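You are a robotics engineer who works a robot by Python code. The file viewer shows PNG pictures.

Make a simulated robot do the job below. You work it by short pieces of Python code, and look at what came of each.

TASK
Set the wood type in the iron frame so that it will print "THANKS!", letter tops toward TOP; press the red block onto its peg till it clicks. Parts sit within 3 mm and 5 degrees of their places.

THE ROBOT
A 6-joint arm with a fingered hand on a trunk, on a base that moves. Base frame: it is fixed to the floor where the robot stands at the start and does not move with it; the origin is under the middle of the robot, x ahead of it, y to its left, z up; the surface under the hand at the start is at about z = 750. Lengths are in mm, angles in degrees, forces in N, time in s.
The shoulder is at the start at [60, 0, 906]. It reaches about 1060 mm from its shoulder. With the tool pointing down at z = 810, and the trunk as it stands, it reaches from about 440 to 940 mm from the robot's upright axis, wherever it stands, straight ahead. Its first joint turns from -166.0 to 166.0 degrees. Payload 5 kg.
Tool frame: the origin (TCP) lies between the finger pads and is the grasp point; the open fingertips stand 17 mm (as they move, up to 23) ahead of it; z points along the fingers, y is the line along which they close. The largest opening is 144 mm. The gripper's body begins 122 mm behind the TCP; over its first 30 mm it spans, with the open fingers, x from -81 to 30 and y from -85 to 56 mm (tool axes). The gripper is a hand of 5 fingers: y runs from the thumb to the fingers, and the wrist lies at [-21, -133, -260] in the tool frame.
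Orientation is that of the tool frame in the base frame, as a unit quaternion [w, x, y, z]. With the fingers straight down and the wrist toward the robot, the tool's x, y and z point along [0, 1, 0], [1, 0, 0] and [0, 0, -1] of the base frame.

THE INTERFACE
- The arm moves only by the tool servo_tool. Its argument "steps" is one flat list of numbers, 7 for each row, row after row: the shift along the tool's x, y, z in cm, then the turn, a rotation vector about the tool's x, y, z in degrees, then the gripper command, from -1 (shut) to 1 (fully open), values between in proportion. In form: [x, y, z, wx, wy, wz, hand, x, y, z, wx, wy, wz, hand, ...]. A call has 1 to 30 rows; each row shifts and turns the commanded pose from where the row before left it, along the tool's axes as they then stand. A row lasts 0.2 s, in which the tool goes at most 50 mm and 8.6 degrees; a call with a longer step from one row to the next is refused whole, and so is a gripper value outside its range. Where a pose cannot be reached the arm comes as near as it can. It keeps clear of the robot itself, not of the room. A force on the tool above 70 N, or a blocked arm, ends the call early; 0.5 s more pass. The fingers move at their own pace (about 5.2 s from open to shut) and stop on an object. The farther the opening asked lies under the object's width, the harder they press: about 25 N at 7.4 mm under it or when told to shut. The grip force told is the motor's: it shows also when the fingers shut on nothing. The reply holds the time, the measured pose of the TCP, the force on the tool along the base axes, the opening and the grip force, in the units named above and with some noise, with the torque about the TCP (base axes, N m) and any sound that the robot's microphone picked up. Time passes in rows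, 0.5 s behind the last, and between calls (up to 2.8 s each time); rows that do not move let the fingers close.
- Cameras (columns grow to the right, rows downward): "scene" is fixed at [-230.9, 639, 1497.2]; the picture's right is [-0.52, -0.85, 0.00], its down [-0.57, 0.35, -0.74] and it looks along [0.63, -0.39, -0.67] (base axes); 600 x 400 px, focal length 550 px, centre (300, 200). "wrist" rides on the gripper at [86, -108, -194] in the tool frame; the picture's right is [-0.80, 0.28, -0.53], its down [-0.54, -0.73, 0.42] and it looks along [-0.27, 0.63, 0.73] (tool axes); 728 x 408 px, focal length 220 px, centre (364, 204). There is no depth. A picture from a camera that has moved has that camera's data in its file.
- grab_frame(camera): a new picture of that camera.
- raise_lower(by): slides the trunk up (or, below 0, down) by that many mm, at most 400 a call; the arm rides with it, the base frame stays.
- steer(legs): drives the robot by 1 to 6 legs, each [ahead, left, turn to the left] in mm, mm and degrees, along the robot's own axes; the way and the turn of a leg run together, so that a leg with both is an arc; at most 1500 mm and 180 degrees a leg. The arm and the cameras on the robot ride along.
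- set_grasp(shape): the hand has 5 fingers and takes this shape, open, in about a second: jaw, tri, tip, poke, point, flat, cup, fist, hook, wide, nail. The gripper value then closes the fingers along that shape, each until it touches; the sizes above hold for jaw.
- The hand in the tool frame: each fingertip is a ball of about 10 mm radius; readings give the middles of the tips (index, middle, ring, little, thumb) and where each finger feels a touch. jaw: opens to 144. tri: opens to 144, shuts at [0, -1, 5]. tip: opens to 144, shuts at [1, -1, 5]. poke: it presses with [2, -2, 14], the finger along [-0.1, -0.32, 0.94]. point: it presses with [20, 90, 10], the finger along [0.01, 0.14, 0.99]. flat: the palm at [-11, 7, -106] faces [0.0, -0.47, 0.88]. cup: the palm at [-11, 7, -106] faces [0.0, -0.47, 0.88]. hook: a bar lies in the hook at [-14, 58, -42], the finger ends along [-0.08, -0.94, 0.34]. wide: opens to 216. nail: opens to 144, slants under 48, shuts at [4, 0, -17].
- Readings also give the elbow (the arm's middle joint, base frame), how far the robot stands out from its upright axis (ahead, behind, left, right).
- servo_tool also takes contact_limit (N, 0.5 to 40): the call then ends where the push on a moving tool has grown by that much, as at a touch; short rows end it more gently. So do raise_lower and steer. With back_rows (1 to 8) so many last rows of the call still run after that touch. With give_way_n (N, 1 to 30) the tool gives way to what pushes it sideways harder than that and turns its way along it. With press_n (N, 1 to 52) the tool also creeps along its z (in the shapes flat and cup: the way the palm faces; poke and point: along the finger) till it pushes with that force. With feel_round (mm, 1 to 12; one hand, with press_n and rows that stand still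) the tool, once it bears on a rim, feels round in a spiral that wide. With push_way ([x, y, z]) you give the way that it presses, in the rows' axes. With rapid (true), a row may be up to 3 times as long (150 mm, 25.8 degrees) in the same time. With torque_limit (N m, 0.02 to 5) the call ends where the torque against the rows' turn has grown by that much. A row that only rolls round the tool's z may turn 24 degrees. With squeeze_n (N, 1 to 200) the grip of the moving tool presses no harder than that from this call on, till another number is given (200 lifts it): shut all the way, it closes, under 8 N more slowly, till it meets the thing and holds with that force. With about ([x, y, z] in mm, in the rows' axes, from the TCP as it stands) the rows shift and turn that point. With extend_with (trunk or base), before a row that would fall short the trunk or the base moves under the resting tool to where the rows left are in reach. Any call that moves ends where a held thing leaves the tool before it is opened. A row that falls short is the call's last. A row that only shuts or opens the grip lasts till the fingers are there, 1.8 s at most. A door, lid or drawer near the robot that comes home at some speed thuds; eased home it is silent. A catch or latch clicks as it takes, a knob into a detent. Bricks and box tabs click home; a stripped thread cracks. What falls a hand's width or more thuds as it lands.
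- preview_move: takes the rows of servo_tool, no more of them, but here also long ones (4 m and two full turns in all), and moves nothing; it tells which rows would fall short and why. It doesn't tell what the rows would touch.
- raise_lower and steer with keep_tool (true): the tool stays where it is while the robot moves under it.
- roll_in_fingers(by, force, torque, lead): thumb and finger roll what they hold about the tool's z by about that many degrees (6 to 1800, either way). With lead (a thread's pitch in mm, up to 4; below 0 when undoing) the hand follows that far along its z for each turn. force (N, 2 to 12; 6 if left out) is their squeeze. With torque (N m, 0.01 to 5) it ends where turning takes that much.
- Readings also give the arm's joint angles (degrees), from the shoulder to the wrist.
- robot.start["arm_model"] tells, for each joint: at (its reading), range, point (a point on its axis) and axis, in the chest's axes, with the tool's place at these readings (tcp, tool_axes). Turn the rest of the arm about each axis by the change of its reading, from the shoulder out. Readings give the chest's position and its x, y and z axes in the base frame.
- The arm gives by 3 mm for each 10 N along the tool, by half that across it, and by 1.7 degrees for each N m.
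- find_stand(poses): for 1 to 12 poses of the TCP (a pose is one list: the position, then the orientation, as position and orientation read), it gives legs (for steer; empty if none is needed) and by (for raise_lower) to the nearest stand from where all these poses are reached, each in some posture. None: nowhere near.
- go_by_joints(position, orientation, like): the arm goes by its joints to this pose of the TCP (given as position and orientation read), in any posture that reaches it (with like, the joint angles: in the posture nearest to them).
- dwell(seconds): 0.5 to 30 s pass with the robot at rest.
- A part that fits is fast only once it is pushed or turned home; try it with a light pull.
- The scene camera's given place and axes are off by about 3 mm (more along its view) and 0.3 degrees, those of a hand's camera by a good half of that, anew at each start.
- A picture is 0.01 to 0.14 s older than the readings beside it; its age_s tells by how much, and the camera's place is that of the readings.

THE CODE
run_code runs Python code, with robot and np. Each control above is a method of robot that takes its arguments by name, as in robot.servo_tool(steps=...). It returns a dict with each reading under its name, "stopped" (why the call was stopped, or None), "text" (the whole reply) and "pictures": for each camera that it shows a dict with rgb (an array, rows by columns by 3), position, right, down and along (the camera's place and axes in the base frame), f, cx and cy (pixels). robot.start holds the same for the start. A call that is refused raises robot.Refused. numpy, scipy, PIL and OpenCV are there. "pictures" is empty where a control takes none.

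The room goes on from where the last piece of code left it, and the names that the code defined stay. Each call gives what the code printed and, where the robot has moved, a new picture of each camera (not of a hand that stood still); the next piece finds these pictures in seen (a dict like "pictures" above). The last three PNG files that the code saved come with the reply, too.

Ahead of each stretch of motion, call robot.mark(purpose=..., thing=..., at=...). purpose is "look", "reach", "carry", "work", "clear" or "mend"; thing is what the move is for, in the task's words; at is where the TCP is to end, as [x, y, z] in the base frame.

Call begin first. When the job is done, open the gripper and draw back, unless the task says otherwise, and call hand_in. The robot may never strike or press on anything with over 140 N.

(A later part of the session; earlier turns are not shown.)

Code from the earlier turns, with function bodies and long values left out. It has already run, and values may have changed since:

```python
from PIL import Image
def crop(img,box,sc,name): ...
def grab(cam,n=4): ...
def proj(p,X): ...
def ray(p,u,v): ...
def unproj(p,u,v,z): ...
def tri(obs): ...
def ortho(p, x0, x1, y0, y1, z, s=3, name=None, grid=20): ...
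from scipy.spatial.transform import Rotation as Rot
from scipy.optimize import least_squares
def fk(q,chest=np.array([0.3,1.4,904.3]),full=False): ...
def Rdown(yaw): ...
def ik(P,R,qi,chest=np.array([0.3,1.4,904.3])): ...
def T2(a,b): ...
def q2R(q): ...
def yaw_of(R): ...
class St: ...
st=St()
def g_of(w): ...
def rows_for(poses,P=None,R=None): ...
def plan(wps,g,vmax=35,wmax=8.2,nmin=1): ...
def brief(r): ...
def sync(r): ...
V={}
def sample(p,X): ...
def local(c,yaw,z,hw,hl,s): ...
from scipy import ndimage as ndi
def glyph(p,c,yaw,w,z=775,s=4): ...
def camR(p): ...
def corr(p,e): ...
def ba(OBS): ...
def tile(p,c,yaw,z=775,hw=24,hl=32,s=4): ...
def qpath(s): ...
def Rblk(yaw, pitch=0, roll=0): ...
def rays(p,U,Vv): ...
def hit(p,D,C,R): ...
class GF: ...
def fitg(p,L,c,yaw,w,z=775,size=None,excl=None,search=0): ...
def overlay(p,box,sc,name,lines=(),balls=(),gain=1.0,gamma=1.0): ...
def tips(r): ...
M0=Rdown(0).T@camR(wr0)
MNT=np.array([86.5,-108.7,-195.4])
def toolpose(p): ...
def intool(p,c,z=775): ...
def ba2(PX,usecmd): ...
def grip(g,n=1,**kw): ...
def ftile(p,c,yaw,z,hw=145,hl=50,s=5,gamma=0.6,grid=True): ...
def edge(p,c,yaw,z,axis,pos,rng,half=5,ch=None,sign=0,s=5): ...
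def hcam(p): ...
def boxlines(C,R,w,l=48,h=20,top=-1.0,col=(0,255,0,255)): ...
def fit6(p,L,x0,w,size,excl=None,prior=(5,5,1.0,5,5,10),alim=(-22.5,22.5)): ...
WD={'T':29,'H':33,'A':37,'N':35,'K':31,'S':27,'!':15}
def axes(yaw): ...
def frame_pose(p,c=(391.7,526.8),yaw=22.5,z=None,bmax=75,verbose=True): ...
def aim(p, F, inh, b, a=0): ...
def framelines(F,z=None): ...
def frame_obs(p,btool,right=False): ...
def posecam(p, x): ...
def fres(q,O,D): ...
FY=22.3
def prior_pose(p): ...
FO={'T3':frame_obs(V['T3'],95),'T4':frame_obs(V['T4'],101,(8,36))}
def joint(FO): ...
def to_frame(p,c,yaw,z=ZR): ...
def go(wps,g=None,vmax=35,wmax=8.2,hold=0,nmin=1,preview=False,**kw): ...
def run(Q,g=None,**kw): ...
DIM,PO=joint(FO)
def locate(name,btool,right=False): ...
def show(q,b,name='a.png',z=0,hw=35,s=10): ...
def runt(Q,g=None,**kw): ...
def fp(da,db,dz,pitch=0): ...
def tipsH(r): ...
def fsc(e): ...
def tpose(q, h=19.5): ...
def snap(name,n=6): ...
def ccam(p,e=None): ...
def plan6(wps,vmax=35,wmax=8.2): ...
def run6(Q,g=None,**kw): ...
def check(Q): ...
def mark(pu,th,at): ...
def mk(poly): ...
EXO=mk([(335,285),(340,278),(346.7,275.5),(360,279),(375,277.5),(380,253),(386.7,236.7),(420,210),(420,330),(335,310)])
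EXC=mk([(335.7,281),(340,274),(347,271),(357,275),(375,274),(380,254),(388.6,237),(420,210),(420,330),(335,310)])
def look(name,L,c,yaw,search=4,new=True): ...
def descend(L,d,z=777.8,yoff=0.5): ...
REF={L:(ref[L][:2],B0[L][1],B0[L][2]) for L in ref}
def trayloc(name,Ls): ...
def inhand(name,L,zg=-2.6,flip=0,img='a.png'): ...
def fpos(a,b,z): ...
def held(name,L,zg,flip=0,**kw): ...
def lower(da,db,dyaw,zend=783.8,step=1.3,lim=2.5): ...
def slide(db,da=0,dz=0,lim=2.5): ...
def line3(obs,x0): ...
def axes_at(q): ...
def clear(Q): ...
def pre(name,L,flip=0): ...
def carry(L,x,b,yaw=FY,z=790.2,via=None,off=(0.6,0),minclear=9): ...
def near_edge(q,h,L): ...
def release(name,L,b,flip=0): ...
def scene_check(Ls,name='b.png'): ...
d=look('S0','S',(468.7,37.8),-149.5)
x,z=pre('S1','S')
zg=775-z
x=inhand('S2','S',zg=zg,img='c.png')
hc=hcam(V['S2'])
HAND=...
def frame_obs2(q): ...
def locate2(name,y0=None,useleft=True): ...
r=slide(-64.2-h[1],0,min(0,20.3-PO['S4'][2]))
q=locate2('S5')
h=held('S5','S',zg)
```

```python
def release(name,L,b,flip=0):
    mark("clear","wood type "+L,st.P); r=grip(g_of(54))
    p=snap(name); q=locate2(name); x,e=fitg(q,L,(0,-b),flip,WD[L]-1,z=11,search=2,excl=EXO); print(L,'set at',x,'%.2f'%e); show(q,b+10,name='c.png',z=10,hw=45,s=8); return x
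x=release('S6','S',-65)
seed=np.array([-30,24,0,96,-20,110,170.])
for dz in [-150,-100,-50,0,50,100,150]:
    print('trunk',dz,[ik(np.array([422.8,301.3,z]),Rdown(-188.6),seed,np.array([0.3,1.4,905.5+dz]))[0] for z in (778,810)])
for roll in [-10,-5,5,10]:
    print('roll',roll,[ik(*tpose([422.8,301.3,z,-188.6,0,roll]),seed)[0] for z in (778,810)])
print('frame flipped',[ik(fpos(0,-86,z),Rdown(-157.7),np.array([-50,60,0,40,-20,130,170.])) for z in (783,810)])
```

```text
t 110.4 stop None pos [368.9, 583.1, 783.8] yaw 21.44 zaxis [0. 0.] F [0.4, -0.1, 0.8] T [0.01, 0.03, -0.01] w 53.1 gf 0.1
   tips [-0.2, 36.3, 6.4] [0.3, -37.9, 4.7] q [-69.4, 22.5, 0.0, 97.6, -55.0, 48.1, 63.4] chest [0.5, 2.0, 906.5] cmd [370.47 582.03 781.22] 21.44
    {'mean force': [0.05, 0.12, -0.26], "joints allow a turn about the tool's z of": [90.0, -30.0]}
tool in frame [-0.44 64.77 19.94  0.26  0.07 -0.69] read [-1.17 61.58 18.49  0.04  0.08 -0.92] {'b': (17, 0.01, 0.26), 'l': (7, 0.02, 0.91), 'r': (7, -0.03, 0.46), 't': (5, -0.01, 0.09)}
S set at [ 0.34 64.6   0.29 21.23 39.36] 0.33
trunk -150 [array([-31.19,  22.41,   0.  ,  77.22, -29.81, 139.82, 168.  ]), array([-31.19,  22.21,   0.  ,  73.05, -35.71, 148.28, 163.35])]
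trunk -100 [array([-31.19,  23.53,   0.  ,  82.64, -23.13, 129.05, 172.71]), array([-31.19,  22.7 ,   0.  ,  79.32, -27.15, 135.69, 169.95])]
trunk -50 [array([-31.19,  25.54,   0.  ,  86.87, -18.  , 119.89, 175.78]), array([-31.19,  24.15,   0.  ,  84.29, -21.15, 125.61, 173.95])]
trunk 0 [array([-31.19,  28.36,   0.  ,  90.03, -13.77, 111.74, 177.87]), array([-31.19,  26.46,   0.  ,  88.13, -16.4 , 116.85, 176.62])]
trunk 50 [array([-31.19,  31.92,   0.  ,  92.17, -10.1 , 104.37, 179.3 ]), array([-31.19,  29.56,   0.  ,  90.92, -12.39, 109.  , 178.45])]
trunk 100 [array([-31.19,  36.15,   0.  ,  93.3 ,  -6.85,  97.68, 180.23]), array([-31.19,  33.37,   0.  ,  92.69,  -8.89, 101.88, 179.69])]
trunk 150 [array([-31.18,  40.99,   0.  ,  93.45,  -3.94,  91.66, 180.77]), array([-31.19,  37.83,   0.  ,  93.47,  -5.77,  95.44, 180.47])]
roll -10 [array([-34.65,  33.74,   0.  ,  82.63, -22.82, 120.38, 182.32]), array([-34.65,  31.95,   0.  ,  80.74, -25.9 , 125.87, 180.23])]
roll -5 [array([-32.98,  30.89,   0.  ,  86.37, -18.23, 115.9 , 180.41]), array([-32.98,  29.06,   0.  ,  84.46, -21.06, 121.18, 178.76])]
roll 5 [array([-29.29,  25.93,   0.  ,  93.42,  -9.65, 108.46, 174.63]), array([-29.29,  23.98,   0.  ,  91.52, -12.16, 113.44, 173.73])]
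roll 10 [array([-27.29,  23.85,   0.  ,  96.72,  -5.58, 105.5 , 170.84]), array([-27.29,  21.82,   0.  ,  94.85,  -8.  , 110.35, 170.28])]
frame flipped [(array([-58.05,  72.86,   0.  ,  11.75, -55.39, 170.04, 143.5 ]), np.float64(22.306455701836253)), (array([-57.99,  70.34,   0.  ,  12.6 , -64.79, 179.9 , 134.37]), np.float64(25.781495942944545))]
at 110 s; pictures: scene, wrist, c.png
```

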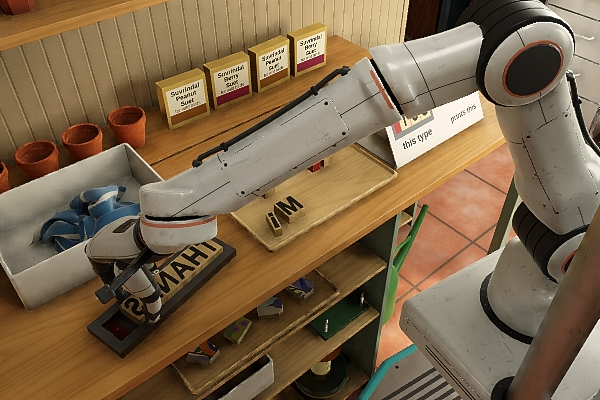

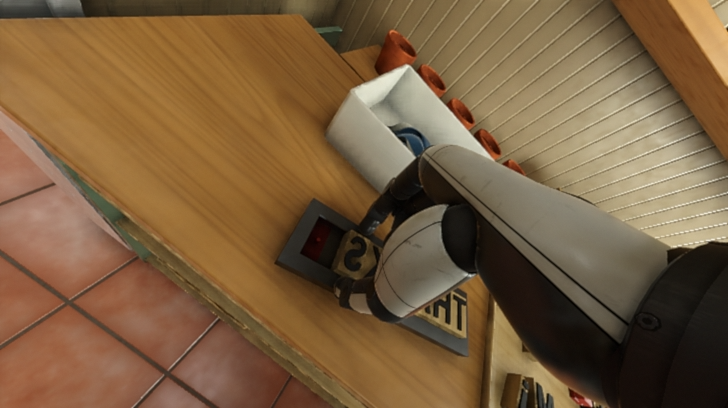

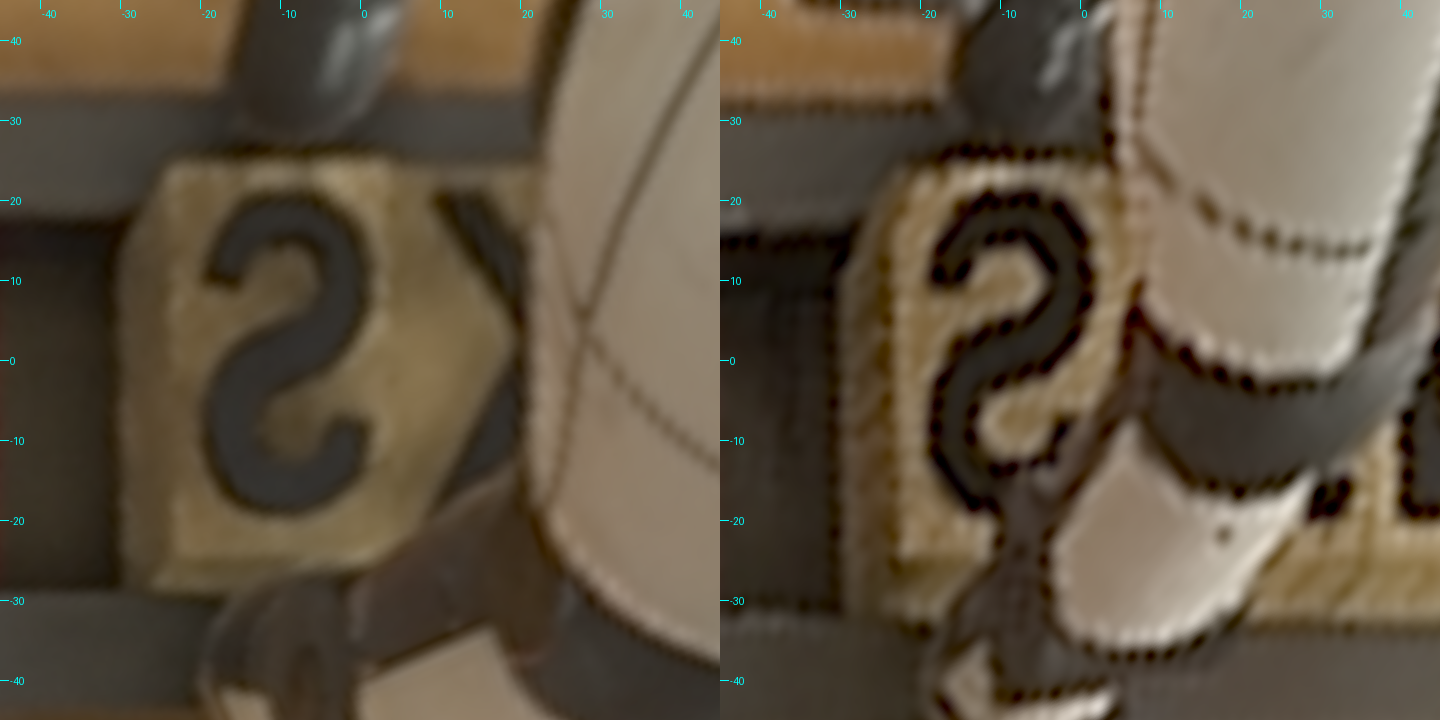

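```python
VROLL=11.
def hcam(p):
    q=dict(p);P,R=tpose([0,0,0,0,0,VROLL]);q['position']=P+R@MNT;q['right'],q['down'],q['along']=(R@M0).T;return q
def virt(P,R):
    Pv,Rv=tpose([0,0,0,0,0,VROLL]);A=R@Rv.T;return P-A@Pv,A
XO=14.9*np.sin(np.radians(VROLL))-0.2
c=np.array([422.6,301.3,0])-Rdown(-188.6)@[XO,0,0]
Q=plan6([(st.q[0],st.q[1],808,st.yaw),(385,430,826,-85,0,4),(c[0],c[1]+2,818,-186,0,VROLL),(c[0],c[1],801,-188.6,0,VROLL)],vmax=34,wmax=8.4)
clear(Q); print(Q[-1]); ok=check(np.vstack([Q,[np.r_[c[:2],778,-189.5,0,VROLL]]]))
qq=np.array(st.last['joint angles'])
for w in Q:
    qq,e=ik(*tpose(w),qq); print(np.round(qq),round(e,1),end=';')
```

```text
{'card': (150, 'row', 28, 'part', 19), 'box': (53, 'row', 0, 'part', 11), 'shelf': (145, 'row', 23, 'part', 18)}
[ 423.    303.91  801.   -188.6     0.     11.  ]
30 every row is in reach
[-69.  22.   0.  97. -54.  49.  62.] 0.0;[-70.  21.   0.  95. -54.  53.  61.] 0.0;[-70.  22.   0.  94. -58.  61.  66.] 0.0;[-71.  22.   0.  93. -60.  68.  70.] 0.0;[-72.  24.   0.  91. -62.  75.  74.] 0.0;[-72.  25.   0.  89. -64.  83.  77.] 0.0;[-71.  26.   0.  86. -65.  90.  79.] 0.0;[-71.  28.   0.  84. -66.  97.  82.] 0.0;[-70.  29.   0.  81. -67. 103.  84.] 0.0;[-69.  31.   0.  79. -67. 110.  85.] 0.0;[-67.  32.   0.  77. -68. 116.  87.] 0.0;[-66.  34.   0.  75. -68. 122.  89.] 0.0;[-64.  35.   0.  73. -68. 127.  91.] 0.0;[-62.  35.   0.  72. -68. 132.  93.] 0.0;[-60.  36.   0.  71. -67. 136.  96.] 0.0;[-58.  36.   0.  70. -66. 140.  99.] 0.0;[-55.  37.   0.  70. -64. 142. 103.] 0.0;[-52.  36.   0.  70. -60. 143. 108.] 0.0;[-50.  36.   0.  71. -56. 143. 113.] 0.0;[-47.  35.   0.  73. -51. 142. 120.] 0.0;[-44.  34.   0.  75. -45. 139. 127.] 0.0;[-41.  32.   0.  77. -39. 136. 134.] 0.0;[-38.  30.   0.  80. -33. 132. 141.] 0.0;[-35.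  28.   0.  83. -26. 127. 149.] 0.0;[-32.  26.   0.  87. -20. 122. 156.] 0.0;[-29.  24.   0.  91. -14. 117. 163.] 0.0;[-28.  22.   0.  93.  -9. 113. 167.] 0.0;[-27.  22.   0.  95.  -7. 109. 170.] 0.0;[-27.  22.   0.  96.  -6. 108. 170.] 0.0;
at 110 s; pictures: scene, wrist
```

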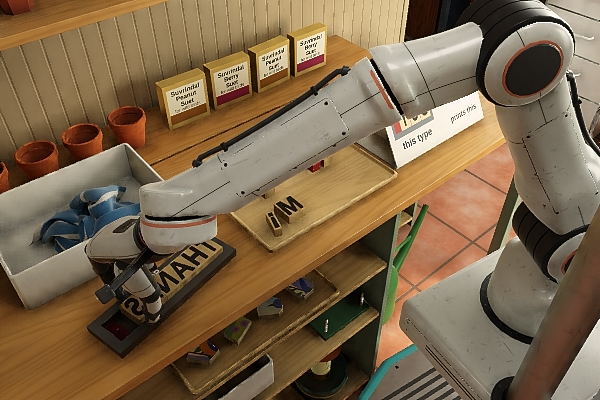

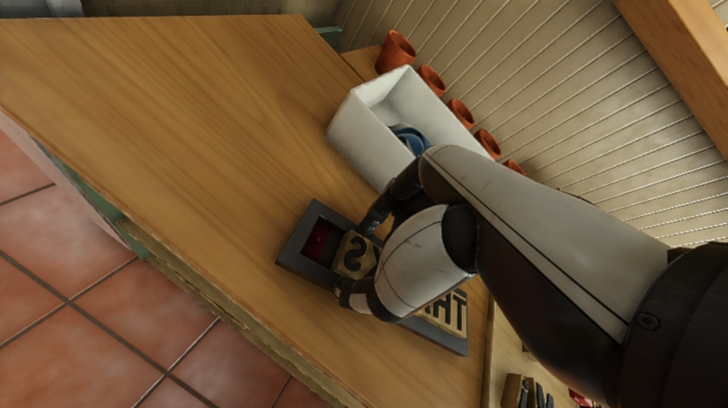

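```python
mark("reach","wood type !",(422.6,301.3,778))
r=run6(Q,g_of(57))
def zvirt(p):
    r=p['r']; return [virt(*toolpose(p))[0][2],virt(np.array(r['position']),q2R(r['orientation']))[0][2],st.q[2]]
def rel(name,L,x0=(0,0),excl=None,img='a.png',zg=None,new=True):
    p=snap(name) if new else V[name]; zs=zvirt(p); zg=775-np.mean(zs) if zg is None else zg
    x,e=fitg(hcam(p),L,x0,0,WD[L],z=zg,excl=EXO if excl is None else excl,search=4); print('z',np.array(zs),'rel',x,'%.2f'%e)
    overlay(hcam(p),(310,200,405,310),8,img,lines=boxlines(np.r_[x[:2],zg],Rblk(x[2]),WD[L]),gamma=0.6); return x,zg
x,zg=rel('X0','!',(0,XO))
scene_check([('T',102),('H',71),('A',35.5),('N',-1),('K',-35),('S',-64)])
```

```text
t 116.7 stop None pos [422.3, 299.6, 803.2] yaw 171.53 zaxis [ 1.63 11.04] F [0.3, -0.1, 0.2] T [0.01, 0.0, 0.03] w 56.5 gf 0.1
   tips [-0.4, 38.6, 6.3] [0.1, -39.1, 3.9] q [-27.0, 21.8, 0.0, 96.0, -6.4, 108.6, 169.6] chest [-0.5, 0.7, 905.4] cmd [422.44 300.23 800.64] -188.6
    {"joints allow a turn about the tool's z of": [0.0, -200.0]}
z [802.61 803.57 801.  ] rel [-2.24  2.48 -0.56  9.59 40.2 ] 0.21
T a 0.22 b 102.25 yaw 0.04 [22.15 40.15] 0.25
H a 0.13 b 70.98 yaw -0.01 [28.03 40.72] 0.23
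A a -0.30 b 35.62 yaw -0.55 [30.74 40.03] 0.29
N a -0.09 b -0.79 yaw -0.31 [29.84 41.04] 0.32
K a -0.08 b -34.51 yaw 0.45 [24.81 40.51] 0.33
S a 0.14 b -64.09 yaw -0.35 [20.31 40.12] 0.28
at 117 s; pictures: scene, wrist, a.png, b.png
```

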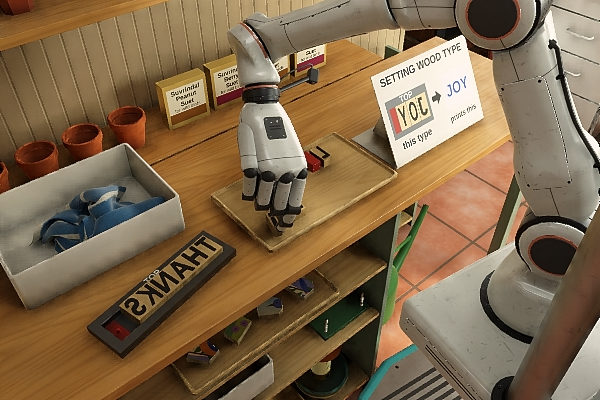

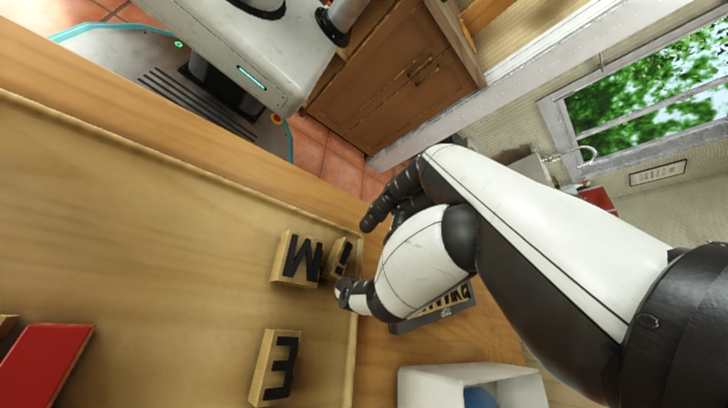

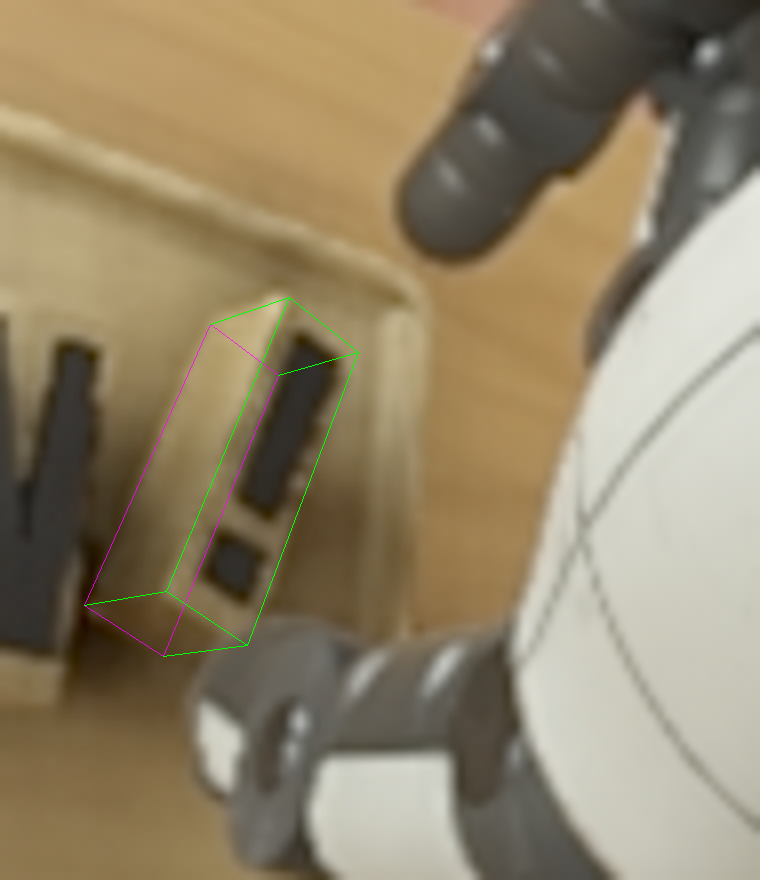

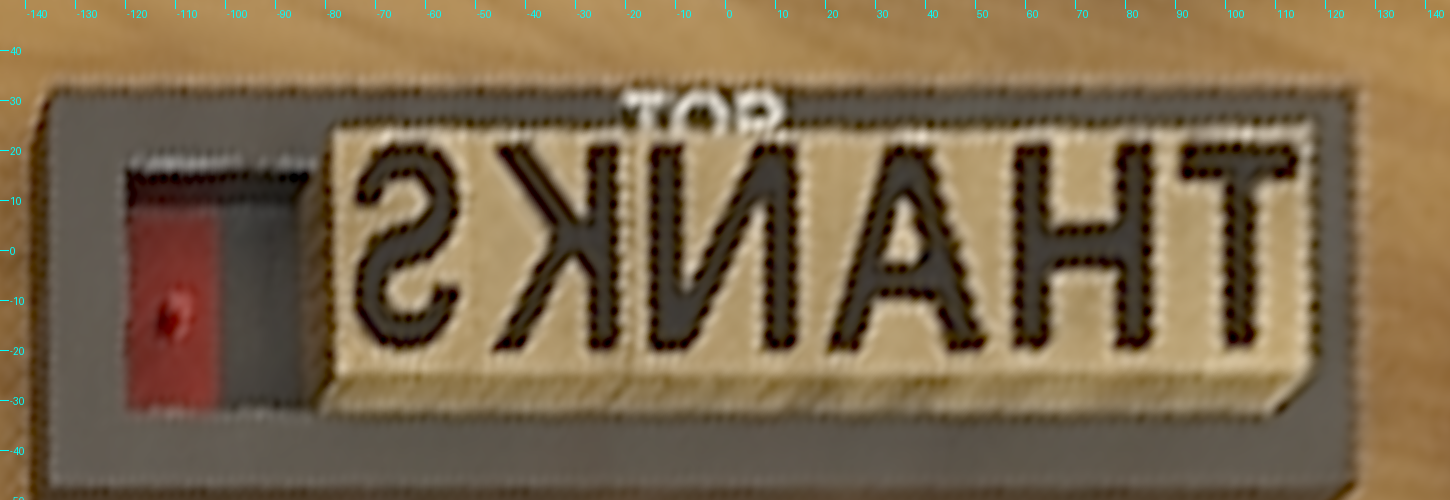

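```python
t=st.q[:3]+Rdown(st.yaw)@[-0.25,-2.2,0]; yw=st.yaw-0.3
r=run6(plan6([(t[0],t[1],792,yw,0,VROLL),(t[0],t[1],776.8,yw,0,VROLL)],vmax=8))
x,zg=rel('X1','!',(0,XO))
```

```text
t 118.4 stop None pos [423.9, 298.7, 780.1] yaw 171.05 zaxis [ 1.66 10.87] F [0.9, 0.0, 2.5] T [0.01, 0.03, 0.0] w 56.5 gf 0.0
   tips [-1.2, 37.7, 5.4] [0.1, -39.1, 3.9] q [-26.9, 23.6, 0.0, 97.0, -4.6, 105.3, 170.2] chest [-0.5, 0.7, 905.5] cmd [424.63 300.16 776.44] -188.9
    {'touch': [[4.3, 41.0, 17.5], None, None, None, None], "joints allow a turn about the tool's z of": [0.0, -200.0]}
z [780.15 780.46 776.8 ] rel [ 0.68  2.55  0.28 10.03 41.81] 0.30
at 118 s; pictures: scene, wrist, a.png
```

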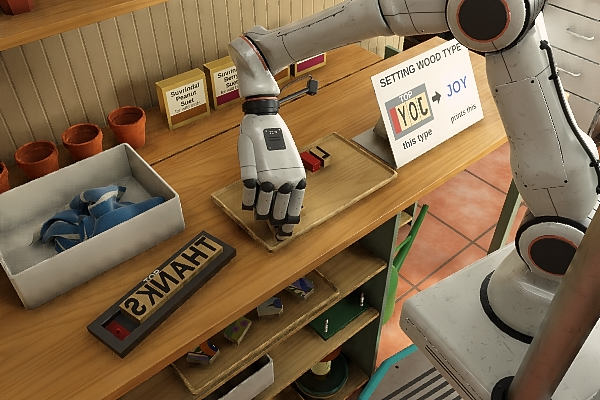

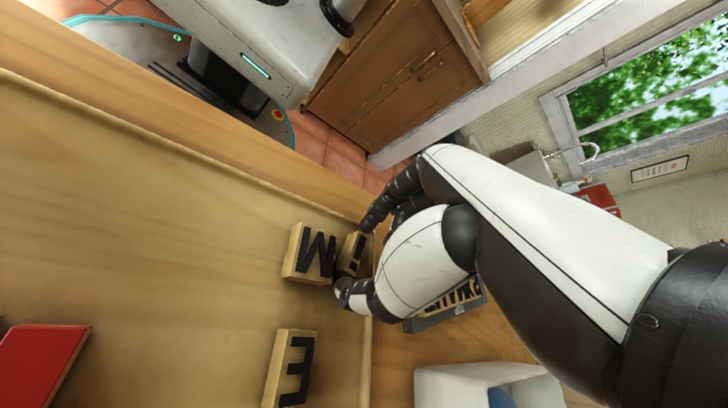

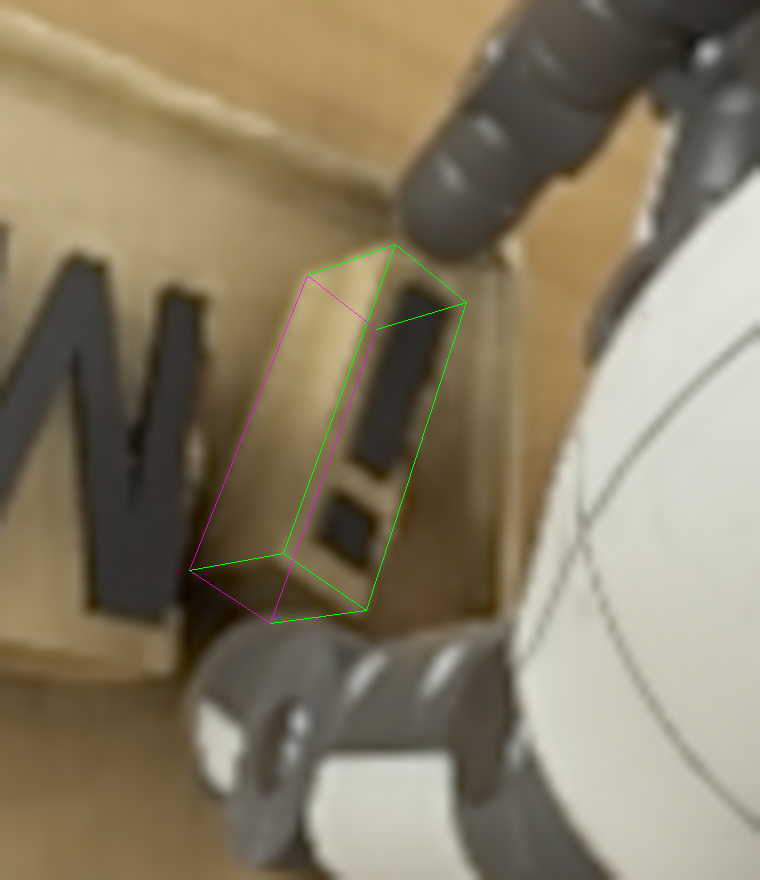

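```python
t=st.q.copy(); t[:3]+=Rdown(st.yaw)@[0,-0.8,0]; t2=t.copy(); t2[2]-=0.3
r=run6([t,t2],g_of(51))
x,zg=rel('X2','!',(0,XO))
p=V['X2']; 
for v in ['X0','X1','X2']: print(fitg(V[v],'E',*REF['E']),fitg(V[v],'!',*REF['!'],excl=EXO),REF['E'][0],REF['!'][0])
```

```text
t 119.5 stop None pos [423.8, 299.1, 779.3] yaw 171.05 zaxis [ 1.66 10.87] F [0.4, 0.2, 0.5] T [-0.02, -0.01, 0.02] w 50.7 gf 0.0
   tips [0.2, 37.1, 6.1] [-0.3, -38.0, 4.0] q [-26.9, 23.7, 0.0, 96.9, -4.6, 105.1, 170.2] chest [-0.4, 0.8, 905.4] cmd [425.42 300.03 776.14] -188.9
    {"joints allow a turn about the tool's z of": [0.0, -200.0]}
z [777.46 779.66 776.5 ] rel [ 1.37  3.07 -0.27  9.36 40.91] 0.28
(array([ 530.02,  267.44, -171.63,   19.46,   40.38]), np.float64(0.2130420582368721)) (array([424.63, 300.94, 170.97,   9.59,  40.23]), np.float64(0.2148601397019477)) [528.1  266.23] [422.75 301.53]
(array([ 529.38,  268.44, -171.97,   19.7 ,   40.76]), np.float64(0.21089096976852154)) (array([422.67, 302.84, 171.23,  10.12,  42.29]), np.float64(0.2945885595371376)) [528.1  266.23] [422.75 301.53]
(array([ 529.09,  268.54, -171.81,   19.44,   40.32]), np.float64(0.20910719019022028)) (array([423.08, 301.51, 170.84,   9.31,  40.88]), np.float64(0.27600214083613334)) [528.1  266.23] [422.75 301.53]
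at 119 s; pictures: scene, wrist, a.png
```

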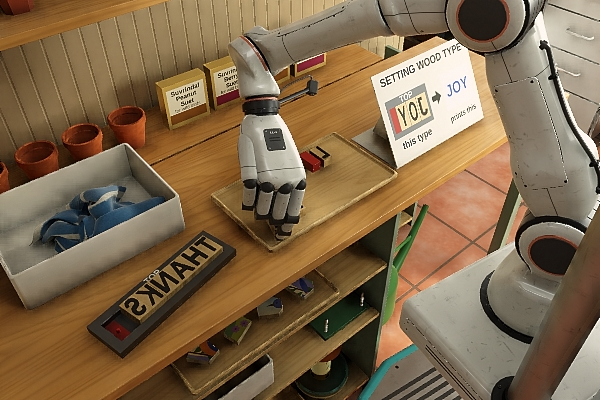

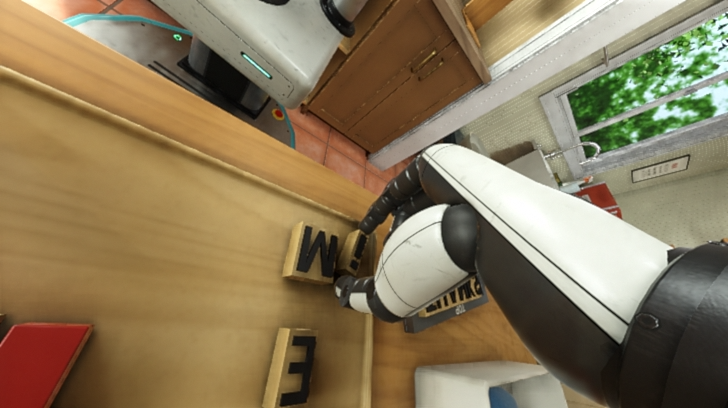

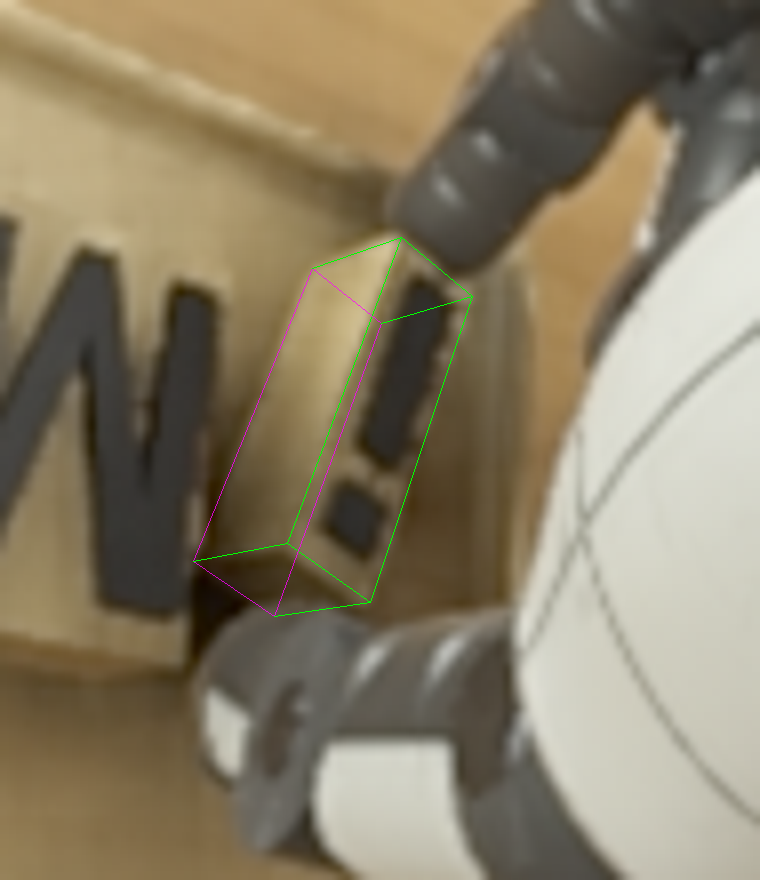

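```python
r=grip(-1,squeeze_n=8); zg=-3.4
x,zg=rel('X3','!',(1,XO),excl=EXC,zg=zg)
```

```text
t 120.6 stop None pos [423.9, 298.9, 779.4] yaw 171.05 zaxis [ 1.66 10.87] F [-0.2, 0.1, 0.3] T [0.03, 0.01, 0.02] w 44.1 gf 8.4
   tips [-0.3, 31.2, 6.1] [0.1, -33.0, 3.9] q [-26.8, 23.6, 0.0, 97.0, -4.6, 105.1, 170.2] chest [-0.4, 0.8, 905.4] cmd [425.42 300.03 776.14] -188.9
    {'mean force': [0.2, -0.31, 0.17], 'touch': [[0.1, 24.6, 6.4], None, None, None, [0.3, -24.2, 4.0]], "joints allow a turn about the tool's z of": [0.0, -200.0]}
z [777.51 779.76 776.5 ] rel [ 0.87  2.48  0.18  9.14 42.28] 0.34
at 121 s; pictures: scene, wrist, a.png
```

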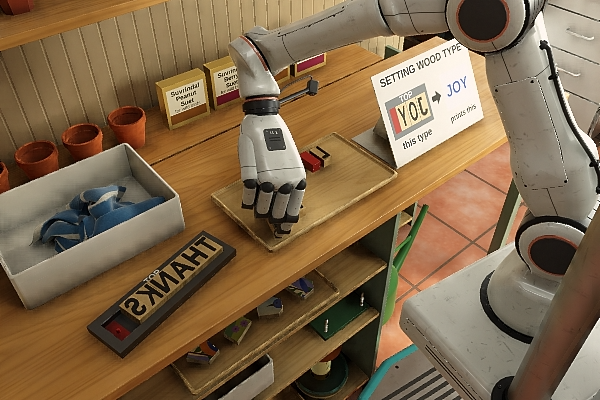

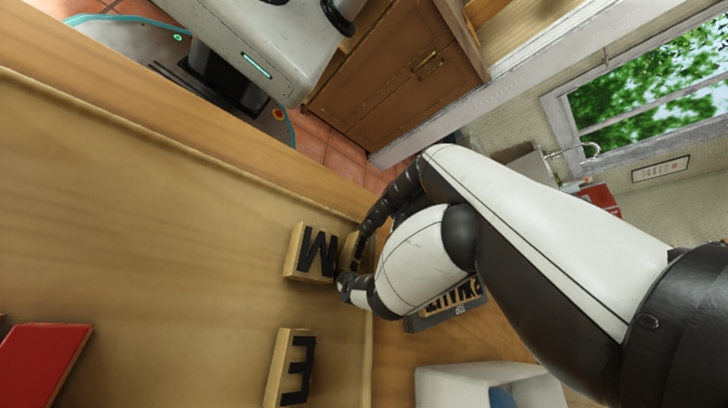

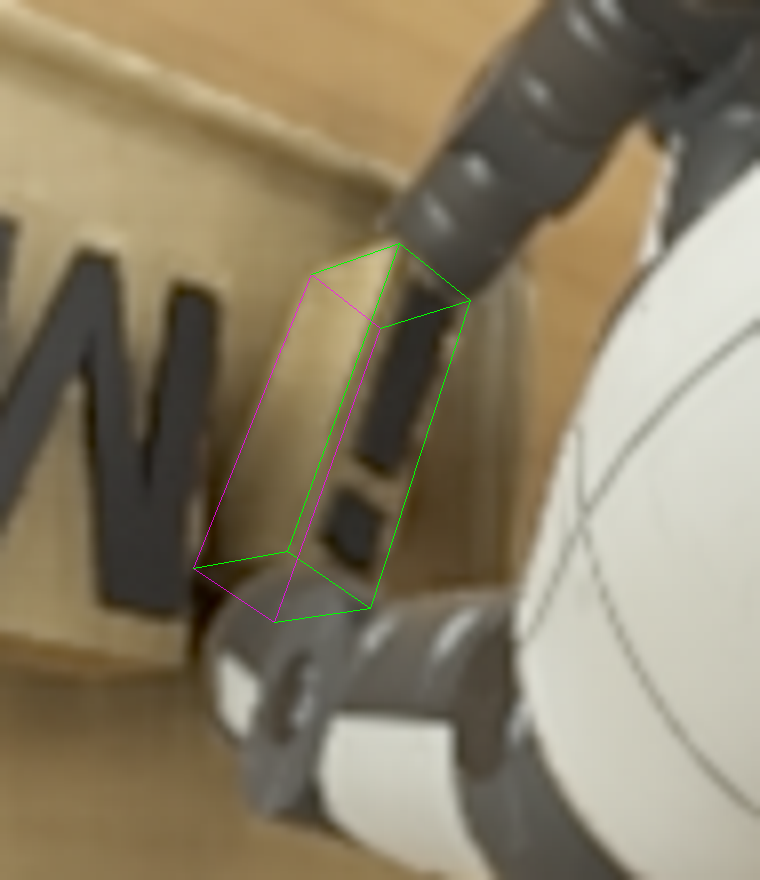

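```python
yw=FY-0.2-0.2; t=fpos(1.9,-89.8+2.6,788.8)-Rdown(yw)@[x[1],x[0],0]
up=[np.r_[st.q[:2],st.q[2]+dz,st.q[3:]] for dz in (2.5,8)]; q0_=st.q.copy(); st.q=up[-1]
Q=np.vstack([up,plan6([(st.q[0],st.q[1],805,st.yaw+2,0,VROLL),(385,430,830,-85,0,VROLL),(t[0],t[1],808,yw,0,VROLL),(*t,yw,0,VROLL)],vmax=26,wmax=8.4)]); st.q=q0_
assert check(Q) and clear(Q)>10
mark("carry","wood type !",fpos(0,-86,784))
if len(Q)>30: r=run6(Q[:len(Q)-30]); assert not r['stopped']
r=run6(Q[-30:])
def held(name,L,zg,flip=0,x0=None,**kw):
    hc=hcam(V[name]); x,e=fitg(hc,L,(0.8,XO) if x0 is None else x0,flip,WD[L],z=zg,excl=EXC,**kw); y=PO[name]
    t,R=virt(y[:3],Rot.from_rotvec(np.radians(y[3:])).as_matrix()@Rdown(0))
    c=t+R@[x[0],x[1],zg-21]; u=R@axes(x[2]-flip)[0]; yaw=np.degrees(np.arctan2(u[1],u[0]))
    overlay(hc,(310,200,405,310),8,'b.png',lines=boxlines(np.r_[x[:2],zg],Rblk(x[2]),WD[L]),gamma=0.6)
    print('in hand',x,'%.2f'%e,'| underside a %.2f b %.2f h %.2f yaw %.2f'%(c[0],-c[1],c[2],yaw)); return np.array([c[0],-c[1],c[2],yaw])
p=snap('X4'); q=locate2('X4'); h=held('X4','!',zg); ea=near_edge(q,h,'!'); show(q,-90,z=h[2],hw=45,s=8)
```

```text
32 every row is in reach
{'card': (143, 'row', 0, 'part', 19), 'box': (55, 'row', 25, 'part', 2), 'shelf': (143, 'row', 6, 'part', 18)}
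t 121.5 stop None pos [425.0, 299.7, 786.1] yaw 171.05 zaxis [ 1.66 10.87] F [0.5, -0.1, -0.4] T [-0.02, 0.01, 0.02] w 44.0 gf 8.1
   tips [-0.3, 31.2, 6.1] [0.1, -33.0, 3.9] q [-26.9, 23.2, 0.0, 96.2, -5.3, 106.5, 170.1] chest [-0.4, 0.8, 905.4] cmd [425.42 300.03 784.14] -188.9
    {'touch': [[-0.3, 24.0, 7.0], None, None, None, [-0.4, -24.1, 4.0]], "joints allow a turn about the tool's z of": [0.0, -200.0]}
t 127.9 stop None pos [358.8, 604.9, 790.8] yaw 22.02 zaxis [  3.9  -10.34] F [-0.2, -0.5, -0.9] T [-0.05, 0.0, 0.01] w 42.5 gf 8.2
   tips [-0.3, 31.2, 6.1] [0.1, -33.0, 3.9] q [-74.1, 30.9, 0.0, 84.0, -60.8, 65.9, 52.3] chest [0.3, 1.8, 906.7] cmd [360.7  607.02 788.44] 21.9
    {'touch': [[0.3, 23.7, 5.4], None, None, None, [-0.6, -24.8, 4.3]], "joints allow a turn about the tool's z of": [60.0, -130.0]}
tool in frame [ -0.69  91.32  26.65 -11.83  -0.05  -0.26] read [ -0.38  86.72  27.16 -11.08   0.28  -0.16] {'b': (17, 0.0, 0.04), 'l': (7, 0.03, 0.09), 'r': (7, -0.02, 1.43), 't': (2, 0.02, 0.06)}
in hand [ 2.01  2.43  0.1   9.64 44.53] 0.33 | underside a 1.34 b -89.67 h 2.63 yaw -0.15
near edge -> a 0.46 ; left edge -97.70 yaw 0.31
at 128 s; pictures: scene, wrist, b.png, a.png
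```

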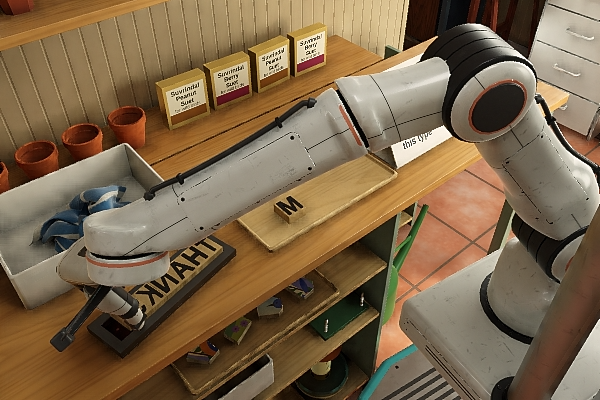

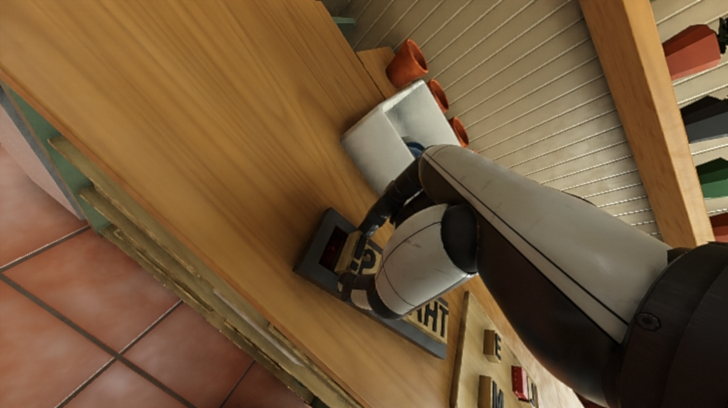

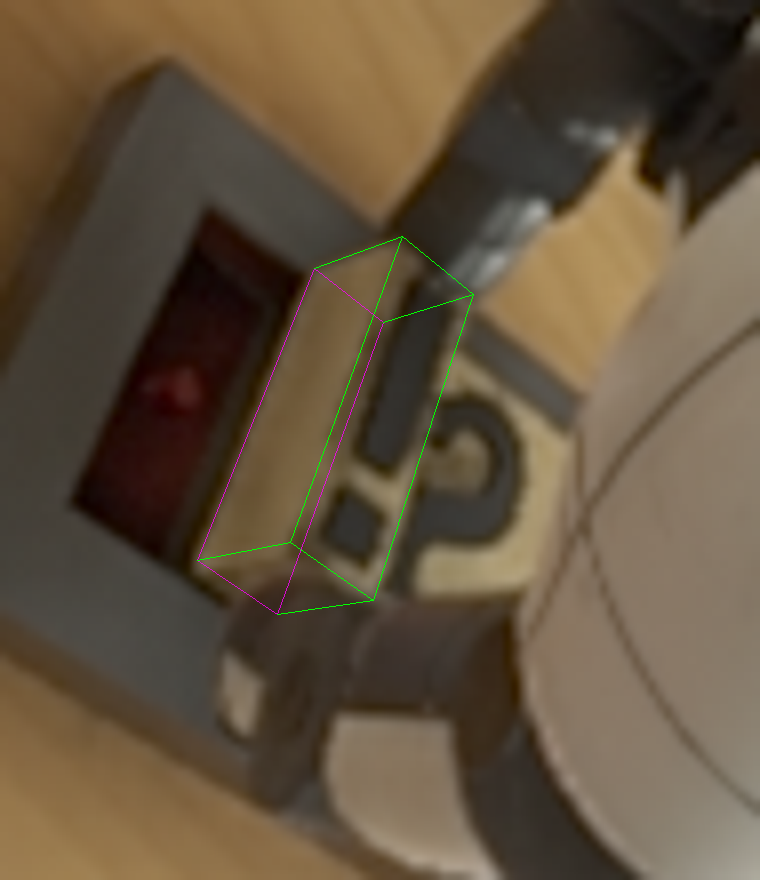

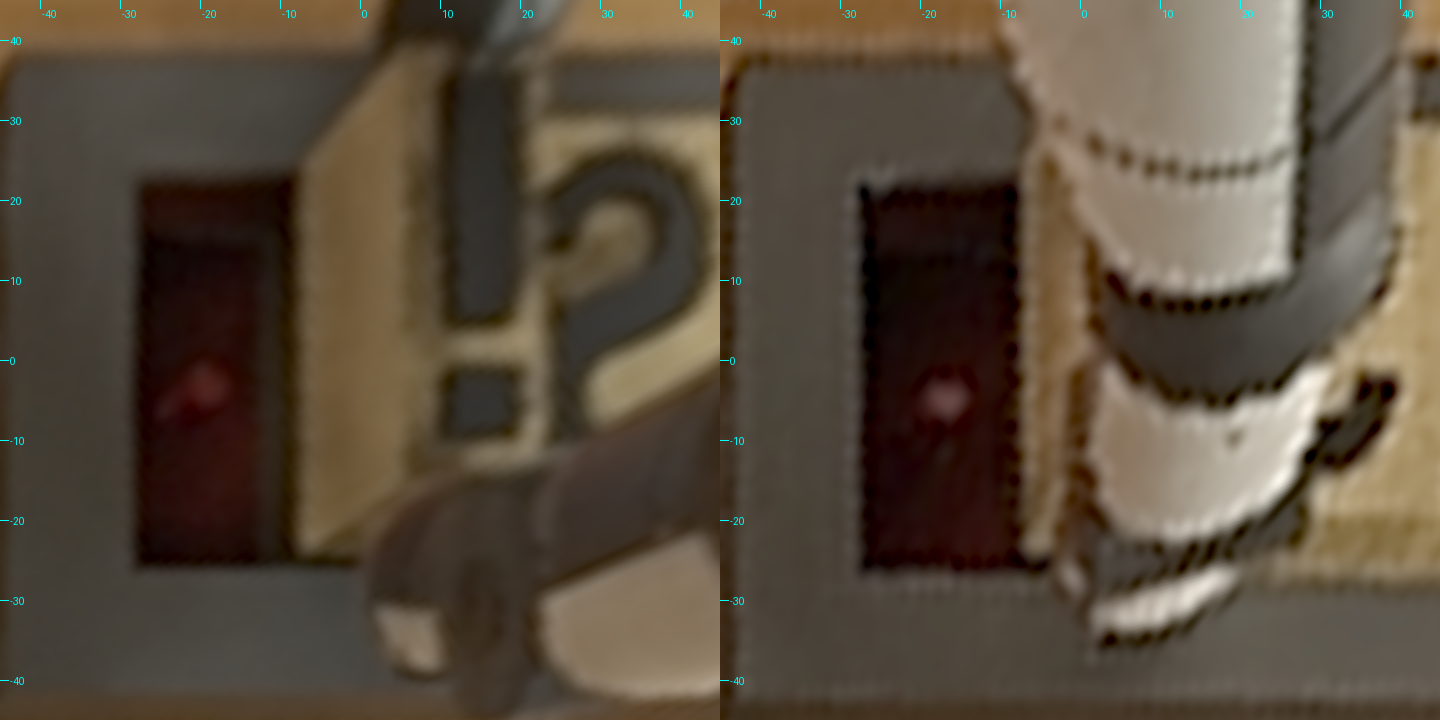

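```python
r=lower(-0.05,1.0,0,zend=783.0)
p=snap('X5'); q=locate2('X5'); h=held('X5','!',zg,size=(9.5,40.5)); show(q,-85,z=0,hw=45,s=8)
assert h[2]<-1.5
r=slide(-85.3-h[1],0,min(0,20.6-PO['X5'][2]))
p=snap('X6'); q=locate2('X6'); h=held('X6','!',zg,size=(9.5,40.5)); show(q,-85,z=0,hw=45,s=8)
for v in ['X4','X5','X6']: print(fitg(posecam(V[v],PO[v]),'T',(0,-102),0,29,z=11,size=(22.8,40.2),excl=HAND),fitg(posecam(V[v],PO[v]),'H',(0,-71),0,32,z=11,size=(27,40.2),excl=HAND))
```

```text
t 129.5 stop None pos [359.8, 605.7, 785.3] yaw 22.02 zaxis [  3.87 -10.18] F [-0.7, -0.3, -0.8] T [0.0, 0.02, 0.0] w 42.6 gf 8.5
   tips [-0.3, 31.2, 6.1] [0.1, -33.0, 3.9] q [-74.0, 31.0, 0.0, 84.6, -60.9, 65.1, 53.0] chest [0.3, 1.8, 906.7] cmd [361.04 606.08 782.64] 21.9
    {'touch': [[0.9, 23.9, 6.3], None, None, None, [-0.5, -23.9, 4.5]], "joints allow a turn about the tool's z of": [70.0, -130.0]}
tool in frame [  1.29  88.91  19.08 -11.76   0.21  -0.58] read [  0.14  86.58  20.72 -11.06   0.29  -0.18] {'b': (17, 0.01, 0.5), 'l': (7, 0.03, 0.14), 'r': (7, -0.02, 1.62), 't': (2, 0.03, 0.02)}
in hand [ 0.73  2.37  1.1   9.5  40.5 ] 0.43 | underside a 1.94 b -87.24 h -4.94 yaw 0.50
t 130.2 stop None pos [359.5, 602.7, 785.7] yaw 22.03 zaxis [  3.97 -10.24] F [1.1, -0.3, -0.2] T [0.03, -0.07, 0.01] w 42.6 gf 8.1
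   tips [-0.3, 31.2, 6.1] [0.1, -33.0, 3.9] q [-73.9, 30.8, 0.0, 84.9, -61.0, 64.9, 53.2] chest [0.3, 1.8, 906.7] cmd [361.77 604.29 782.64] 21.9
    {'touch': [[0.4, 23.6, 6.7], None, None, None, [-0.3, -23.2, 4.0]], "joints allow a turn about the tool's z of": [70.0, -140.0]}
tool in frame [  1.35  86.32  17.45 -12.07  -0.68  -0.78] read [  0.32  83.38  20.21 -11.09   0.22  -0.24] {'b': (17, -0.01, 0.67), 'l': (7, -0.0, 0.02), 'r': (7, -0.01, 1.53), 't': (3, 0.01, 0.09)}
in hand [ 0.91  2.27  0.48  9.5  40.5 ] 0.43 | underside a 2.56 b -84.41 h -6.55 yaw -0.21
(array([   1.2 , -106.23,   -0.12,   22.8 ,   40.2 ]), np.float64(0.20903167425095143)) (array([  1.04, -73.97,  -0.34,  27.  ,  40.2 ]), np.float64(0.15525583561346568))
(array([   0.54, -103.75,    0.12,   22.8 ,   40.2 ]), np.float64(0.2197287470443903)) (array([  0.62, -71.91,  -0.91,  27.  ,  40.2 ]), np.float64(0.1630328654389819))
(array([   0.66, -105.04,   -1.89,   22.8 ,   40.2 ]), np.float64(0.2080000126538917)) (array([  0.5 , -72.83,  -1.96,  27.  ,  40.2 ]), np.float64(0.17056832283023438))
at 130 s; pictures: scene, wrist, b.png, a.png
```

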